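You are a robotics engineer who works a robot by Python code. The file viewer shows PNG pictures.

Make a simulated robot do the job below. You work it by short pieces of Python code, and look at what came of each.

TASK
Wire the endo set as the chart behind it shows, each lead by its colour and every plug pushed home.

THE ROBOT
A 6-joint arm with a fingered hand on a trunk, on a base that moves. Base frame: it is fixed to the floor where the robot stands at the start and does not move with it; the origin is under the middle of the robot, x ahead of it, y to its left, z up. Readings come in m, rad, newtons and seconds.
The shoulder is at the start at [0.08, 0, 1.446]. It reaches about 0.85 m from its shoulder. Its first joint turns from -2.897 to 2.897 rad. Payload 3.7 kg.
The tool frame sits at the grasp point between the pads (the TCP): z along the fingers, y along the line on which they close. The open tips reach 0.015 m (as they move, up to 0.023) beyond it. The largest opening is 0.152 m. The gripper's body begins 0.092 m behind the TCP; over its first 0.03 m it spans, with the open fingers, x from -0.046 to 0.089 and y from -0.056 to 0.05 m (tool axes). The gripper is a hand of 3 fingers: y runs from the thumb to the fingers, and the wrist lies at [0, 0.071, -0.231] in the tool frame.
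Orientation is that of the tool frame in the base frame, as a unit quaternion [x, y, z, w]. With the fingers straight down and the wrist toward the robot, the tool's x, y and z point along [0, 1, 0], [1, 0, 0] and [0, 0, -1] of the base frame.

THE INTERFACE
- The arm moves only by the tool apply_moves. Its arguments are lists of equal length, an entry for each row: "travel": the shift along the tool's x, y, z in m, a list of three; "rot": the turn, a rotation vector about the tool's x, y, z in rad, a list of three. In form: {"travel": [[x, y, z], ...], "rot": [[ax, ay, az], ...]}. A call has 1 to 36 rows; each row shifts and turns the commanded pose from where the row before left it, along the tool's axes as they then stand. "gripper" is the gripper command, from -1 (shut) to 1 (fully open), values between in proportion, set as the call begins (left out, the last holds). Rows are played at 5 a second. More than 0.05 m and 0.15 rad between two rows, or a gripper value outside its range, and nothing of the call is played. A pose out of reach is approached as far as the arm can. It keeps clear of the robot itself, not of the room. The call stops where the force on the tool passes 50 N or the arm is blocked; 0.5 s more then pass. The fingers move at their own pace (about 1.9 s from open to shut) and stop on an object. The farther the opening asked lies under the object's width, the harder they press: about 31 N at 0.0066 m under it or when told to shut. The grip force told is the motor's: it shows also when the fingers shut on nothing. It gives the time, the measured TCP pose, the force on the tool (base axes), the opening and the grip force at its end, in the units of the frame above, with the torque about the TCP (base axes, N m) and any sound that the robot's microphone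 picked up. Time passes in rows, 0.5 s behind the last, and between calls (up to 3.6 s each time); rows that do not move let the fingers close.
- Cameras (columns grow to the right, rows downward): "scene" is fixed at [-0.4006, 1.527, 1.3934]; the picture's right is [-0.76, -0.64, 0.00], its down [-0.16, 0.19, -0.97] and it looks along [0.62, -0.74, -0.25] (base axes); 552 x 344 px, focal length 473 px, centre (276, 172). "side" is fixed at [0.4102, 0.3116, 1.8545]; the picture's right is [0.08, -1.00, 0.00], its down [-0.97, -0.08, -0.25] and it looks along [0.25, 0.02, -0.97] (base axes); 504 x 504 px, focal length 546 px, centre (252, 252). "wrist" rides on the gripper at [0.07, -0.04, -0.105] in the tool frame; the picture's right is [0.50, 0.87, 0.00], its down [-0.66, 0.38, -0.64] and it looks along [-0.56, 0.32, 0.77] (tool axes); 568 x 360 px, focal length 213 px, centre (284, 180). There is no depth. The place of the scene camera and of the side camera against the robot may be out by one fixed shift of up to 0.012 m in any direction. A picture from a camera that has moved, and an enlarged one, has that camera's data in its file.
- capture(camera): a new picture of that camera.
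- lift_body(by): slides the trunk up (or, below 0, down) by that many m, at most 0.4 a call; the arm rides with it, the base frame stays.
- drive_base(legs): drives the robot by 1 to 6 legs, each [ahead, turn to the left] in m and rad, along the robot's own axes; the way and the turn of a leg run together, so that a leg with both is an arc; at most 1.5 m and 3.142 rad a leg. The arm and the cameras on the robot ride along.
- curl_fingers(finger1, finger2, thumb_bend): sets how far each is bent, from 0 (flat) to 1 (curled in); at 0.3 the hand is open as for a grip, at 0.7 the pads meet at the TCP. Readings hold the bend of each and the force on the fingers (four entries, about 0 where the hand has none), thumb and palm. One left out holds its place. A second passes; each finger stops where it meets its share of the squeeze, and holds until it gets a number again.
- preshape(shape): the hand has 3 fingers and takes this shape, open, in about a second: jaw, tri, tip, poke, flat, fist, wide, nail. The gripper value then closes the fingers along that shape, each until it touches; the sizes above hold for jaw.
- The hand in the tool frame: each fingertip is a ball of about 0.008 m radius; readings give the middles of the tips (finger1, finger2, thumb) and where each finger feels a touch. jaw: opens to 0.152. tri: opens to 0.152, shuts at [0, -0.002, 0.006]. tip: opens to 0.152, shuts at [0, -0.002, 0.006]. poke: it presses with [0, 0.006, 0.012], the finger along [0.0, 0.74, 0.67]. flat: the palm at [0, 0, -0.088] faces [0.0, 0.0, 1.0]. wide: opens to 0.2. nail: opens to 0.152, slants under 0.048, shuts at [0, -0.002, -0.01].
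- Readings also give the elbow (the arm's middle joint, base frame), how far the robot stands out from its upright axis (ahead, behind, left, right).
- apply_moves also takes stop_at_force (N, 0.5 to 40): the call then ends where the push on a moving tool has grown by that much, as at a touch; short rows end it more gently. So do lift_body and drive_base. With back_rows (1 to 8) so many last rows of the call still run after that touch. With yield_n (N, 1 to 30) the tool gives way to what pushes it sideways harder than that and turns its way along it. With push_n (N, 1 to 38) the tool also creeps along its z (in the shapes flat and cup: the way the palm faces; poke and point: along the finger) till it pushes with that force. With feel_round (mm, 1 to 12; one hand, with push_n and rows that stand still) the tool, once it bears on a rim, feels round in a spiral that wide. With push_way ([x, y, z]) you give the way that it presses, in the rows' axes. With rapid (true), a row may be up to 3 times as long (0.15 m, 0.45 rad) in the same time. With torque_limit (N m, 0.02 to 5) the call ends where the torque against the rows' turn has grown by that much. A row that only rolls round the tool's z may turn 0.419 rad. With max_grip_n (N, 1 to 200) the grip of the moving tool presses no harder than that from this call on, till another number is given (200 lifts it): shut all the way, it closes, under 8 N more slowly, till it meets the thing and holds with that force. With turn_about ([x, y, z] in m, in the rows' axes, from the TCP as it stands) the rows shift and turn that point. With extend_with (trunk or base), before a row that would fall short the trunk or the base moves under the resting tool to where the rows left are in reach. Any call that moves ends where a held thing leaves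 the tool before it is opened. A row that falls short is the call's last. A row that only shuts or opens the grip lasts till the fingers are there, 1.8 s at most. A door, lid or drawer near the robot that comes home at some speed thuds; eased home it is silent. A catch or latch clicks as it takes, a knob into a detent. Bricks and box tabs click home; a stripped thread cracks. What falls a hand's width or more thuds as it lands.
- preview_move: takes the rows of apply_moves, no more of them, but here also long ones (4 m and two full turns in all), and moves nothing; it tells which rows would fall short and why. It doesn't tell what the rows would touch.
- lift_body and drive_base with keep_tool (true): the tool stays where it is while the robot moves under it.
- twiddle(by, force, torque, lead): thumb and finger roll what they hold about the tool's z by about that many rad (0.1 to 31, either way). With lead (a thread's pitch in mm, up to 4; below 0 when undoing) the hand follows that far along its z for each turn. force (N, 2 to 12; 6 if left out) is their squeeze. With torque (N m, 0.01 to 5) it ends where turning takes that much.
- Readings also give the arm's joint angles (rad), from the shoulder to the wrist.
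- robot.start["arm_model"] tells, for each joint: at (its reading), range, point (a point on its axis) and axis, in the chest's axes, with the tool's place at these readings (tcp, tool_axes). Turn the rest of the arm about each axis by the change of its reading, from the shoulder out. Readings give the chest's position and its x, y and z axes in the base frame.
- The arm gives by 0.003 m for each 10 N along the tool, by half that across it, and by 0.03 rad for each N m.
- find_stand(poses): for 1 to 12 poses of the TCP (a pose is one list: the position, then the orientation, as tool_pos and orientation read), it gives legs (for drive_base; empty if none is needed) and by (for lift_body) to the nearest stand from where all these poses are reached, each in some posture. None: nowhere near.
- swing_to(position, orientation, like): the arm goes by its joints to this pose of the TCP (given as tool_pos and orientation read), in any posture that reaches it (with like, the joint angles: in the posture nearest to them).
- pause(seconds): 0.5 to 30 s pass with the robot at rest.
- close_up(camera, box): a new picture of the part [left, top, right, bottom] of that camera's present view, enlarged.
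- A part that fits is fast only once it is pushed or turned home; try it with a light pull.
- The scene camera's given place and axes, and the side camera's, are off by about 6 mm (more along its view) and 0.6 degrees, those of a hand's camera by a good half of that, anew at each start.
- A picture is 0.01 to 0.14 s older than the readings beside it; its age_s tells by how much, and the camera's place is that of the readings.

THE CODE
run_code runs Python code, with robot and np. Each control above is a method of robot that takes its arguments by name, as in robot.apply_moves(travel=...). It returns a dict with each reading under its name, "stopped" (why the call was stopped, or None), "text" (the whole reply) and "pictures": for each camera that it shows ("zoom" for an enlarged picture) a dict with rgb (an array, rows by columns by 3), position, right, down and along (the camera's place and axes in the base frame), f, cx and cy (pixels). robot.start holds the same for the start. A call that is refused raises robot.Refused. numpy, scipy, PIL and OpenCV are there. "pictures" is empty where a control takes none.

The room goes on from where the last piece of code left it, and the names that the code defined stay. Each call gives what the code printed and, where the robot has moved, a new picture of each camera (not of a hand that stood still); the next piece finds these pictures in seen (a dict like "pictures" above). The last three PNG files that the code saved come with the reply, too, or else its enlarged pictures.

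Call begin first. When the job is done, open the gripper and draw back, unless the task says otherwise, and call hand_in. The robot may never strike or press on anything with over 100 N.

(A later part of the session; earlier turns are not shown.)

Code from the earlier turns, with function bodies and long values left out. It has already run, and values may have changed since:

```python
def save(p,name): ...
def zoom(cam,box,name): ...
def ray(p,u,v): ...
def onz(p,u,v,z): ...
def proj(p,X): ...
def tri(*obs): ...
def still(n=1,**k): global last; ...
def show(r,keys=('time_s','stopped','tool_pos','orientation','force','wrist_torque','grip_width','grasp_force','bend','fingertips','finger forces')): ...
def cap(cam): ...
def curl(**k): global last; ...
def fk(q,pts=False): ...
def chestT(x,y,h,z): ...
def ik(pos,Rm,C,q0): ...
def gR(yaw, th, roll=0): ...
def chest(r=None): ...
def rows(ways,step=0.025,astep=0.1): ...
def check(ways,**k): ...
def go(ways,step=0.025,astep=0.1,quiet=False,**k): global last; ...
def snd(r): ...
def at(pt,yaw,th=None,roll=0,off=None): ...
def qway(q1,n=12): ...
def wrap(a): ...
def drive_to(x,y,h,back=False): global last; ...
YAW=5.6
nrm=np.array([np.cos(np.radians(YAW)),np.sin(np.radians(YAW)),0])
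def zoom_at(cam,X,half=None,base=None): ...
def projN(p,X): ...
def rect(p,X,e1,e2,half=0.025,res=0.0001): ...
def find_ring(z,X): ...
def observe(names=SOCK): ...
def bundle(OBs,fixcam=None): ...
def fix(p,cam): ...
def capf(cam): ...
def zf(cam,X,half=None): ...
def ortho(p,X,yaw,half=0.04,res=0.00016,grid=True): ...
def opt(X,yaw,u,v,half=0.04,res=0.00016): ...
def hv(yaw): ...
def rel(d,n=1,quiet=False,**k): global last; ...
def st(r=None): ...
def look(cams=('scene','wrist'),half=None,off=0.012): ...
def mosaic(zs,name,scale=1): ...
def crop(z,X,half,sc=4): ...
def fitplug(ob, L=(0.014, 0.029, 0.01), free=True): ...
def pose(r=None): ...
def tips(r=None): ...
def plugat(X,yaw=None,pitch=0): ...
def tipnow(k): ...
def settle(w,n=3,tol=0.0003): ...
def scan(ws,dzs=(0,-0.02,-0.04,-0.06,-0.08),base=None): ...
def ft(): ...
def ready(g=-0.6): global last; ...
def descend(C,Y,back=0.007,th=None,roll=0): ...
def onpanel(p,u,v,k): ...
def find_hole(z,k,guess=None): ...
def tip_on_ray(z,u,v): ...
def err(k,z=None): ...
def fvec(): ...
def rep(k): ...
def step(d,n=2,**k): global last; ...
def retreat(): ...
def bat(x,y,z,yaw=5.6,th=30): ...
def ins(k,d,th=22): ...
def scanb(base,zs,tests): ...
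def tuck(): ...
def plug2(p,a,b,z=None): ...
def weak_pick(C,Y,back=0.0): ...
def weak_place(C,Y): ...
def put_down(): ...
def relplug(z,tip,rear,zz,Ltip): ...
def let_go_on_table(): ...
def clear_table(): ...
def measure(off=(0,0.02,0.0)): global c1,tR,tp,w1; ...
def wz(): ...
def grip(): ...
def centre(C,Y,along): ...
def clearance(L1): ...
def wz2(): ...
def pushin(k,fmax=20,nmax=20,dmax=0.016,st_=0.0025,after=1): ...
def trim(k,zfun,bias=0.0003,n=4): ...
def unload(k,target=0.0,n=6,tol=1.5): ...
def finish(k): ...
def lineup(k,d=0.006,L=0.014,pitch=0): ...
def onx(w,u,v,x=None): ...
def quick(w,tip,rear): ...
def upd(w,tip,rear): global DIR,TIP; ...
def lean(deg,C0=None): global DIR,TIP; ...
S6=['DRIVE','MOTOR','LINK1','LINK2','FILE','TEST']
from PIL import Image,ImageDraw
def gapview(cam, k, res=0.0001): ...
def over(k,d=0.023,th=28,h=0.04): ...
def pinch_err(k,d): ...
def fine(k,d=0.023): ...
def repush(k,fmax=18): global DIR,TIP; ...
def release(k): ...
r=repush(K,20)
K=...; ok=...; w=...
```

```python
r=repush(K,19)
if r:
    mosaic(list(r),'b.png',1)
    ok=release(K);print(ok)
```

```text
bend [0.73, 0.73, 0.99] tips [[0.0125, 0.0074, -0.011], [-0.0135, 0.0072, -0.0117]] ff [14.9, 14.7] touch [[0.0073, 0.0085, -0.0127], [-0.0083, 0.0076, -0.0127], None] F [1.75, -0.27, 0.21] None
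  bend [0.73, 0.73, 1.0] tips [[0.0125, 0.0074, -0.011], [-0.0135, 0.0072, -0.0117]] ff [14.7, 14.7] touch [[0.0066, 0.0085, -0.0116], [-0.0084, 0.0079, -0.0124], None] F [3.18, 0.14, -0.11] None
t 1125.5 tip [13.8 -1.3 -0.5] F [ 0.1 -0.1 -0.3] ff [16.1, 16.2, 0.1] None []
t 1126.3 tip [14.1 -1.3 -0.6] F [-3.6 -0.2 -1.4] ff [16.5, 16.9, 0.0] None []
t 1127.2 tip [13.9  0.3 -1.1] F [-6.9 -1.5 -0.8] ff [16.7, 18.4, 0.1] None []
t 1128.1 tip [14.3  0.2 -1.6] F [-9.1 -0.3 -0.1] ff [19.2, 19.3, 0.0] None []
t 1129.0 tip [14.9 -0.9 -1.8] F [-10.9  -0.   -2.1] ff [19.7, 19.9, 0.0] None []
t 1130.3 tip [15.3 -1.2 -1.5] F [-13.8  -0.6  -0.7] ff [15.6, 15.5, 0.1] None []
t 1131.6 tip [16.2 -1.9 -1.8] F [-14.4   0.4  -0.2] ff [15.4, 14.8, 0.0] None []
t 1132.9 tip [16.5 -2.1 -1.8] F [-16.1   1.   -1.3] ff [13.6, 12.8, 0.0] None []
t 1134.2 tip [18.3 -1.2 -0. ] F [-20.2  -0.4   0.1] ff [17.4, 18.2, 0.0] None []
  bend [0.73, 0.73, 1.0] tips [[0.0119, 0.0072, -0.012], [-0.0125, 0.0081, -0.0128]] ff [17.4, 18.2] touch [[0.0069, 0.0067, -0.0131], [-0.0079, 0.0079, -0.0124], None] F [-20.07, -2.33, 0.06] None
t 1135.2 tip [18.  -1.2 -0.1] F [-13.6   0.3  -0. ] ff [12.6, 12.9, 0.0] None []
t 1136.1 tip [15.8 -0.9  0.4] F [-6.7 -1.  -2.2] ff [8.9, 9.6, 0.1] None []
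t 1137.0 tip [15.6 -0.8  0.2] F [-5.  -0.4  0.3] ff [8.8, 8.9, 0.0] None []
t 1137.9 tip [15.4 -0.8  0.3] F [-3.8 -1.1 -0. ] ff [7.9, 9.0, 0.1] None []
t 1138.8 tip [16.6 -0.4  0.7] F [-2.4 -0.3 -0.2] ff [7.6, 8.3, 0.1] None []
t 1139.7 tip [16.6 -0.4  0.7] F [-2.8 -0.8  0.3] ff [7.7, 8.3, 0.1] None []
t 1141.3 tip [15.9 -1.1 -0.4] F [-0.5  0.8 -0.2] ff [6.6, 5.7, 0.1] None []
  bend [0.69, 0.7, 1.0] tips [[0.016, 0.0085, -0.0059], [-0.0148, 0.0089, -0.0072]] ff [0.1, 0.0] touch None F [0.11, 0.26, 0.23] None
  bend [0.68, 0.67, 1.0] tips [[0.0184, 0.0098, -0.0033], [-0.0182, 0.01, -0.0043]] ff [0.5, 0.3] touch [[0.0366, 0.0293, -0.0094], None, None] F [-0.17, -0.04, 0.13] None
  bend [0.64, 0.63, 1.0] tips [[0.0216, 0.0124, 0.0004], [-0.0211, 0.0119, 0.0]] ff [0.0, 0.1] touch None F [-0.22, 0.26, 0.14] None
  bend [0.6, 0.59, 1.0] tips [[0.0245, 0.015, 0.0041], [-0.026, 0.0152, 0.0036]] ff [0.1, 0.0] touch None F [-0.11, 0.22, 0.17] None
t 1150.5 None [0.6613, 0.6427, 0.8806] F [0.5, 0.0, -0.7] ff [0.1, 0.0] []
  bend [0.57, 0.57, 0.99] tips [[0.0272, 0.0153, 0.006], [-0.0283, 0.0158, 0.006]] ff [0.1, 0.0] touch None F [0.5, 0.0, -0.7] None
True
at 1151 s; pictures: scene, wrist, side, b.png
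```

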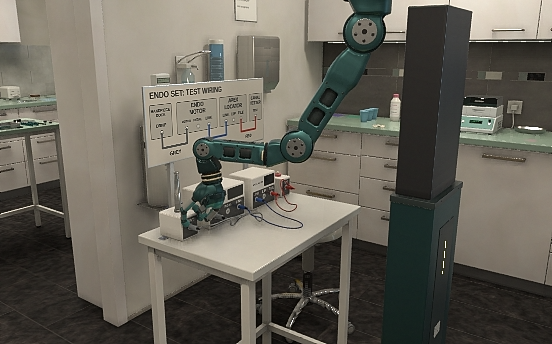

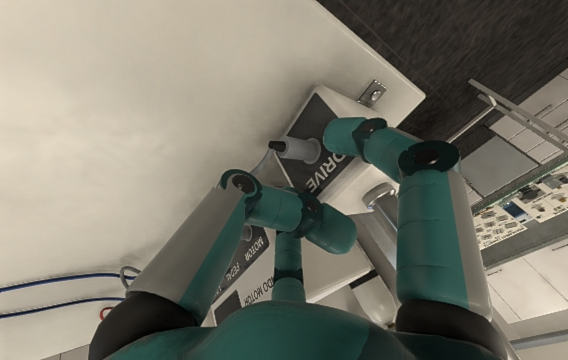

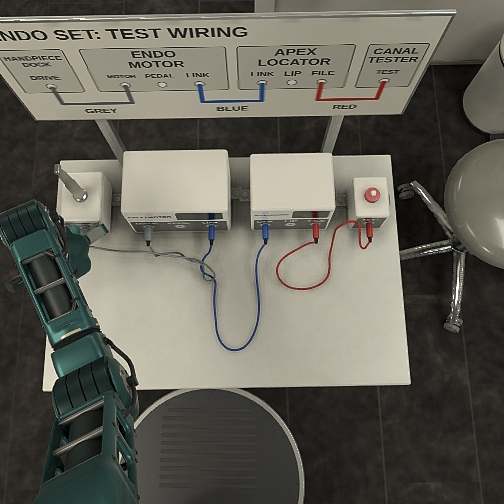

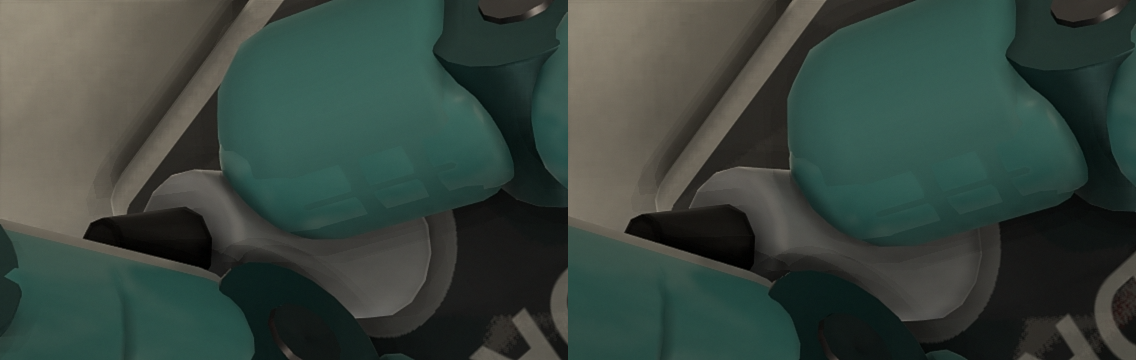

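```python
w=[at([0.625,0.63,0.915],YAW,36),at([0.59,0.56,0.95],YAW,48),at([0.58,0.46,1.03],YAW,66)];c=check(w);print(c)
if c[0]<0.001:
    go(w[:1],step=0.012,stop_at_force=5)
    go(w[1:],step=0.02,astep=0.08)
    still(1,max_grip_n=200);last=robot.preshape(shape='jaw');still(3,gripper=1.0);print(last['text'])
    for cam,nm in [('side','a.png'),('scene','b.png')]:
        ims=[gapview(cam,k) for k in S6];Image.fromarray(np.hstack([np.vstack(ims[:3]),np.vstack(ims[3:])])).save(nm)
```

```text
(np.float64(0.0), array([-0.12, -0.39,  0.  ,  2.36, -0.04, -1.52,  0.09]))
t 1152.8 stop None pos [0.6249 0.6322 0.9004] err mm [-0.9  2.2 -0.3] deg [ 0.35 -0.06  0.01] F [0.9, -0.1, 0.7] q [-0.539, 0.194, 0.0, 1.587, 0.038, -1.836, 0.527] chest z 1.4357 []
t 1155.7 stop None pos [0.5869 0.4602 1.0157] err mm [-0.9 -0.5 -2.3] deg [-0.15  0.26  0.33] F [0.6, 0.4, -0.1] q [-0.11, -0.387, 0.0, 2.351, -0.04, -1.513, 0.077] chest z 1.4357 []
time_s: 1157.7
tool_pos: [0.5882, 0.4605, 1.0149]
orientation: [0.562, 0.623, 0.403, 0.366]
force: [1.0, 0.6, 0.0]
mean force: [0.11, -0.06, -0.26]
wrist_torque: [0.02, -0.01, -0.02]
grip_width: 0.1513
grasp_force: 0.0
shape: jaw
bend: [0.3, 0.3, 0.3]
finger forces: [0.1, 0.1, 0.0, 0.0, 0.0, 0.0]
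fingertips: [[0.0728, 0.0418, 0.0059], [-0.0735, 0.0419, 0.0061], [0.0001, -0.0837, 0.006]]
joint angles: [-0.113, -0.387, 0.0, 2.349, -0.044, -1.513, 0.082]
elbow: [0.1561, 0.3935, 1.1075]
joints allow a turn about the tool's z of: [0.175, 0.0]
trunk travel left (down, up): [-0.796, 0.044]
robot x, y, heading: [0.1676, 0.4045, 0.079]
stands out: [0.455, 0.268, 0.304, 0.304]
chest position: [0.1716, 0.4059, 1.4357]
chest axes: [[0.9971, 0.0764, 0.0], [-0.0764, 0.9971, 0.0], [0.0, 0.0, 1.0]]
at 1158 s; pictures: scene, wrist, side, a.png, b.png
```

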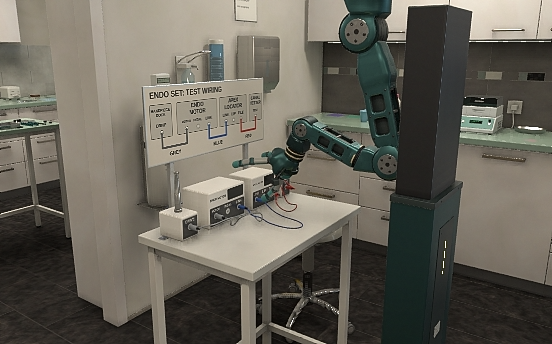

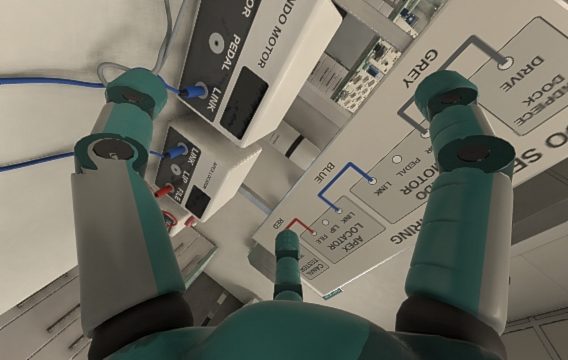

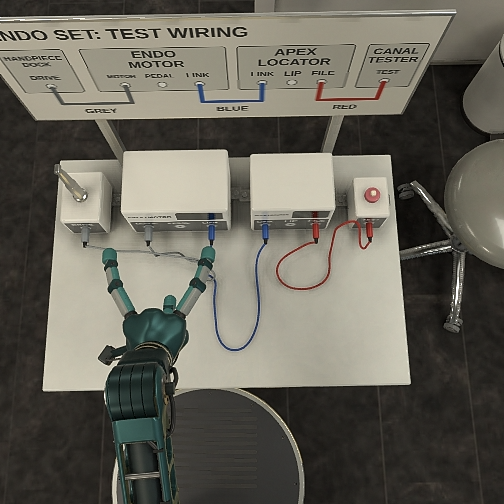

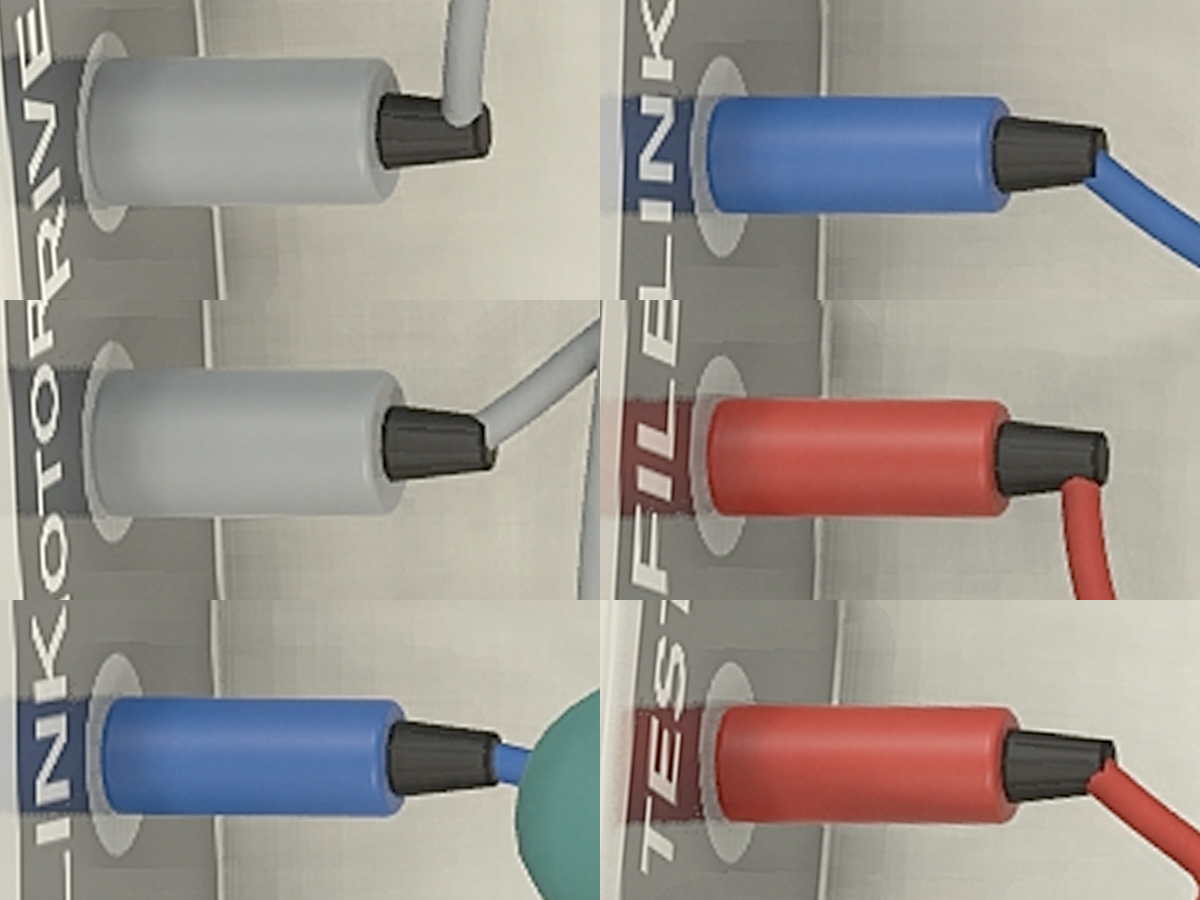

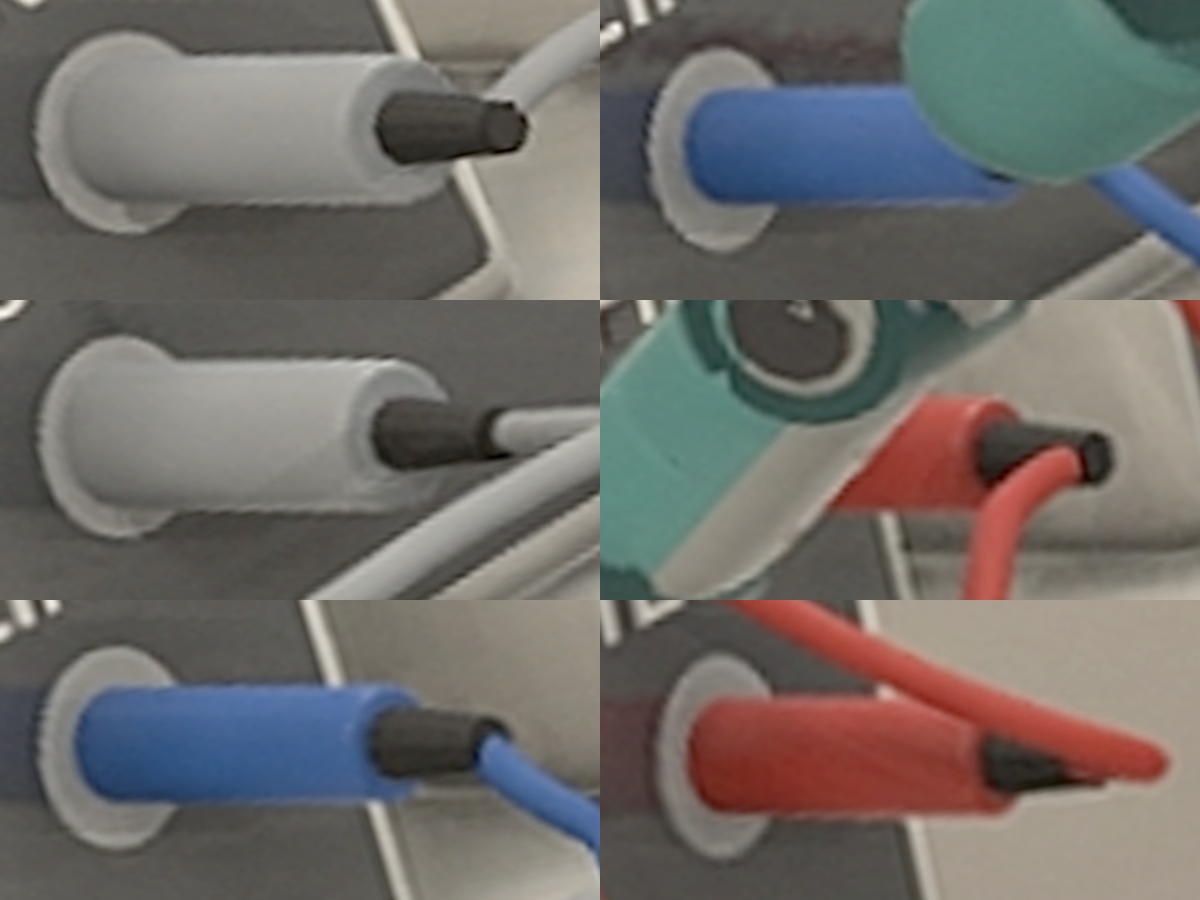

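```python
last=robot.drive_base(legs=[[-0.17,0]]);print(last['stopped'],last['robot x, y, heading'],last['tool_pos'])
last=robot.pause(seconds=5);print(snd(last))
a=robot.close_up(camera='side',box=[0,0,460,460])['pictures']['zoom']['rgb']
Image.fromarray(a).resize((1008,1008),Image.LANCZOS).save('a.png')
s0=robot.start['pictures']
s1=robot.capture(camera='side')['pictures']['side']['rgb'];c1_=robot.capture(camera='scene')['pictures']['scene']['rgb']
top=np.hstack([s0['side']['rgb'],s1]);bot=np.hstack([s0['scene']['rgb'],c1_])
im=np.zeros((504+344,1104,3),'u1');im[:504,:1008]=top;im[504:]=bot;Image.fromarray(im).save('b.png')
ims=[gapview('side',k) for k in S6];Image.fromarray(np.hstack([np.vstack(ims[:3]),np.vstack(ims[3:])])).save('c.png')
```

```text
None [0.0058, 0.3936, 0.075] [0.4196, 0.4501, 1.0163]
[]
at 1165 s; pictures: scene, wrist, side, a.png, b.png, c.png
```

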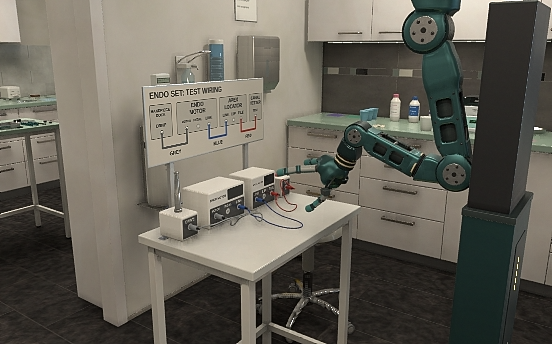

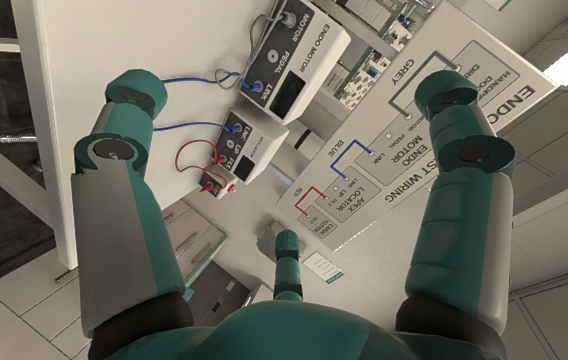

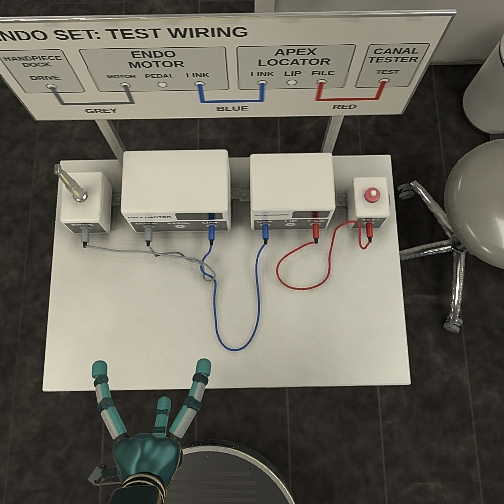

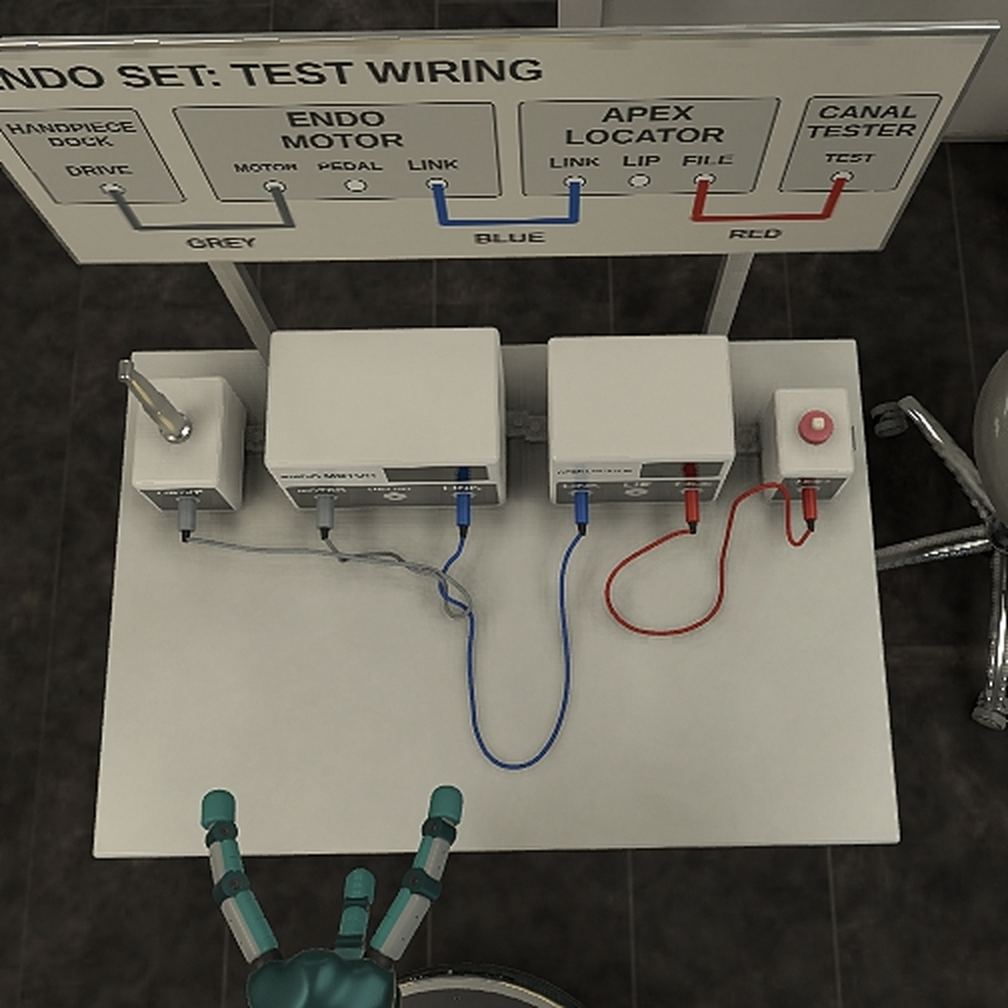

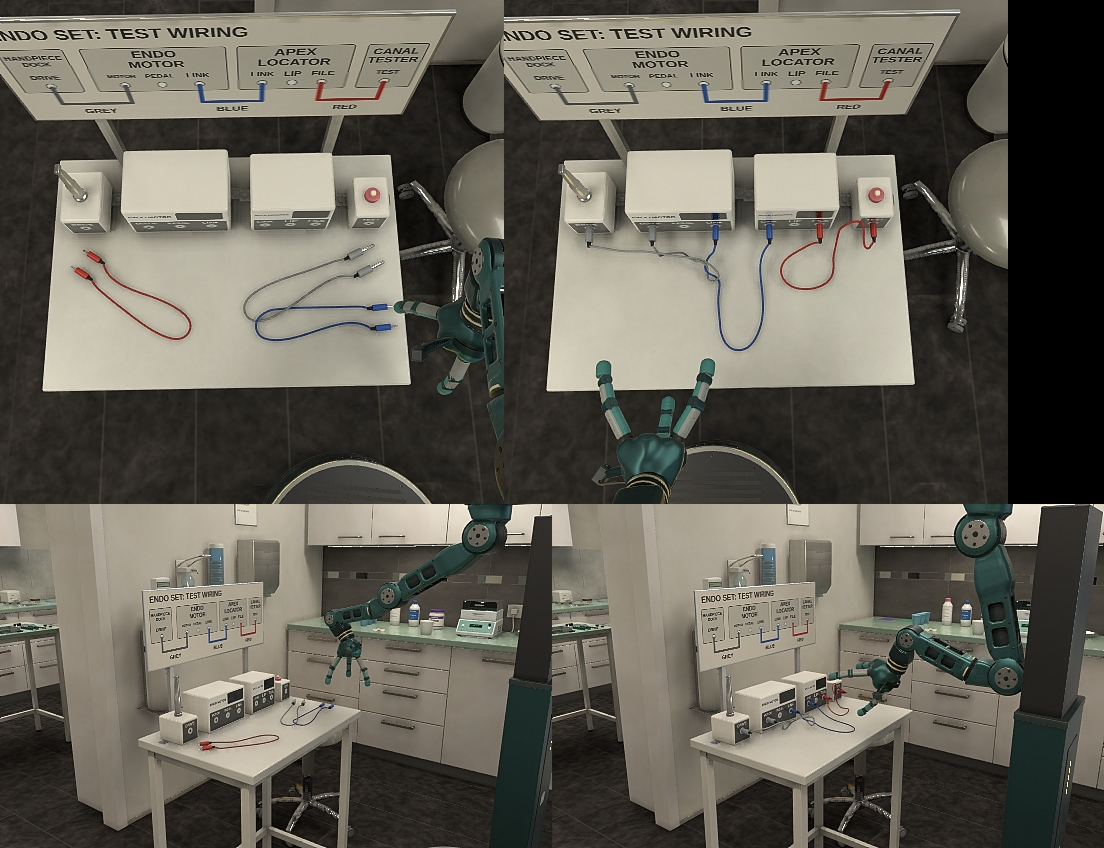

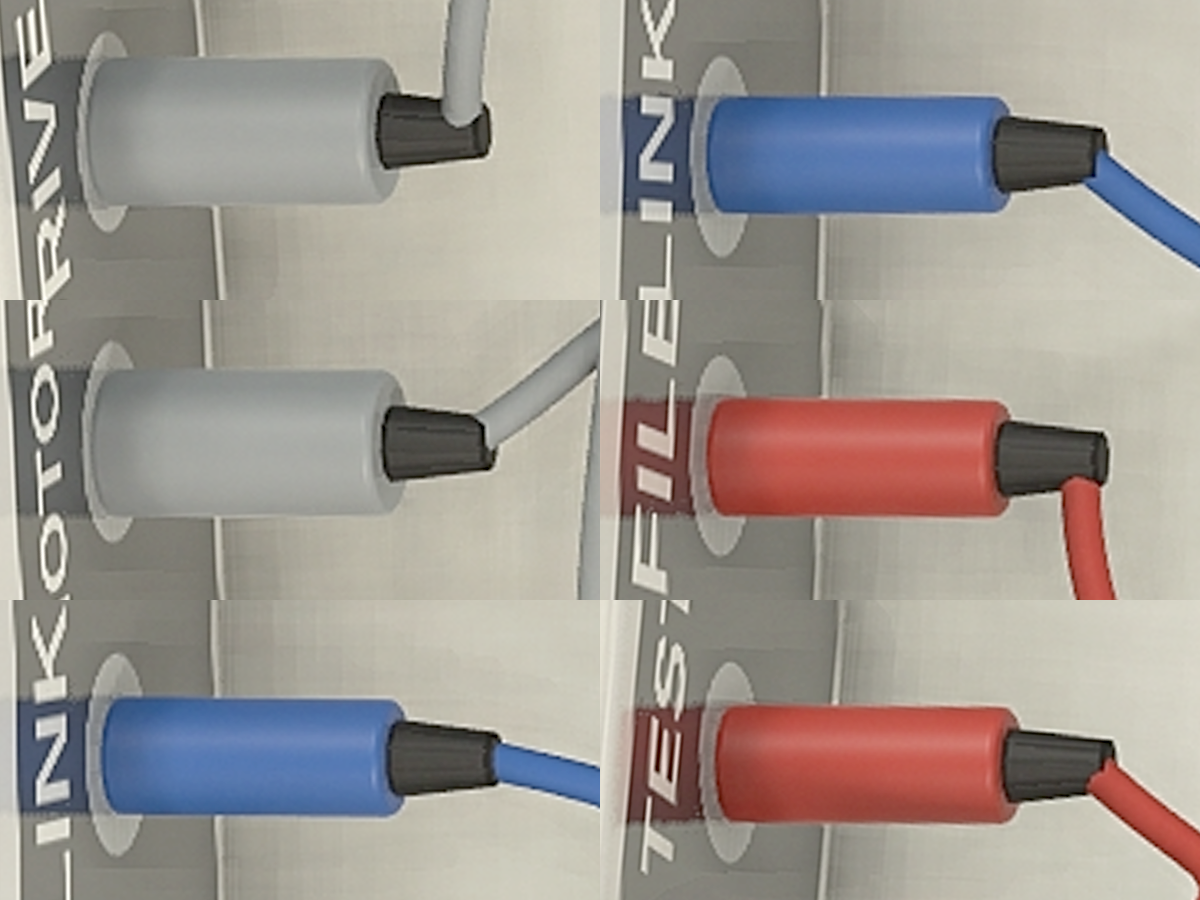

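Request:
hand_in()

```text
Handed in.
```

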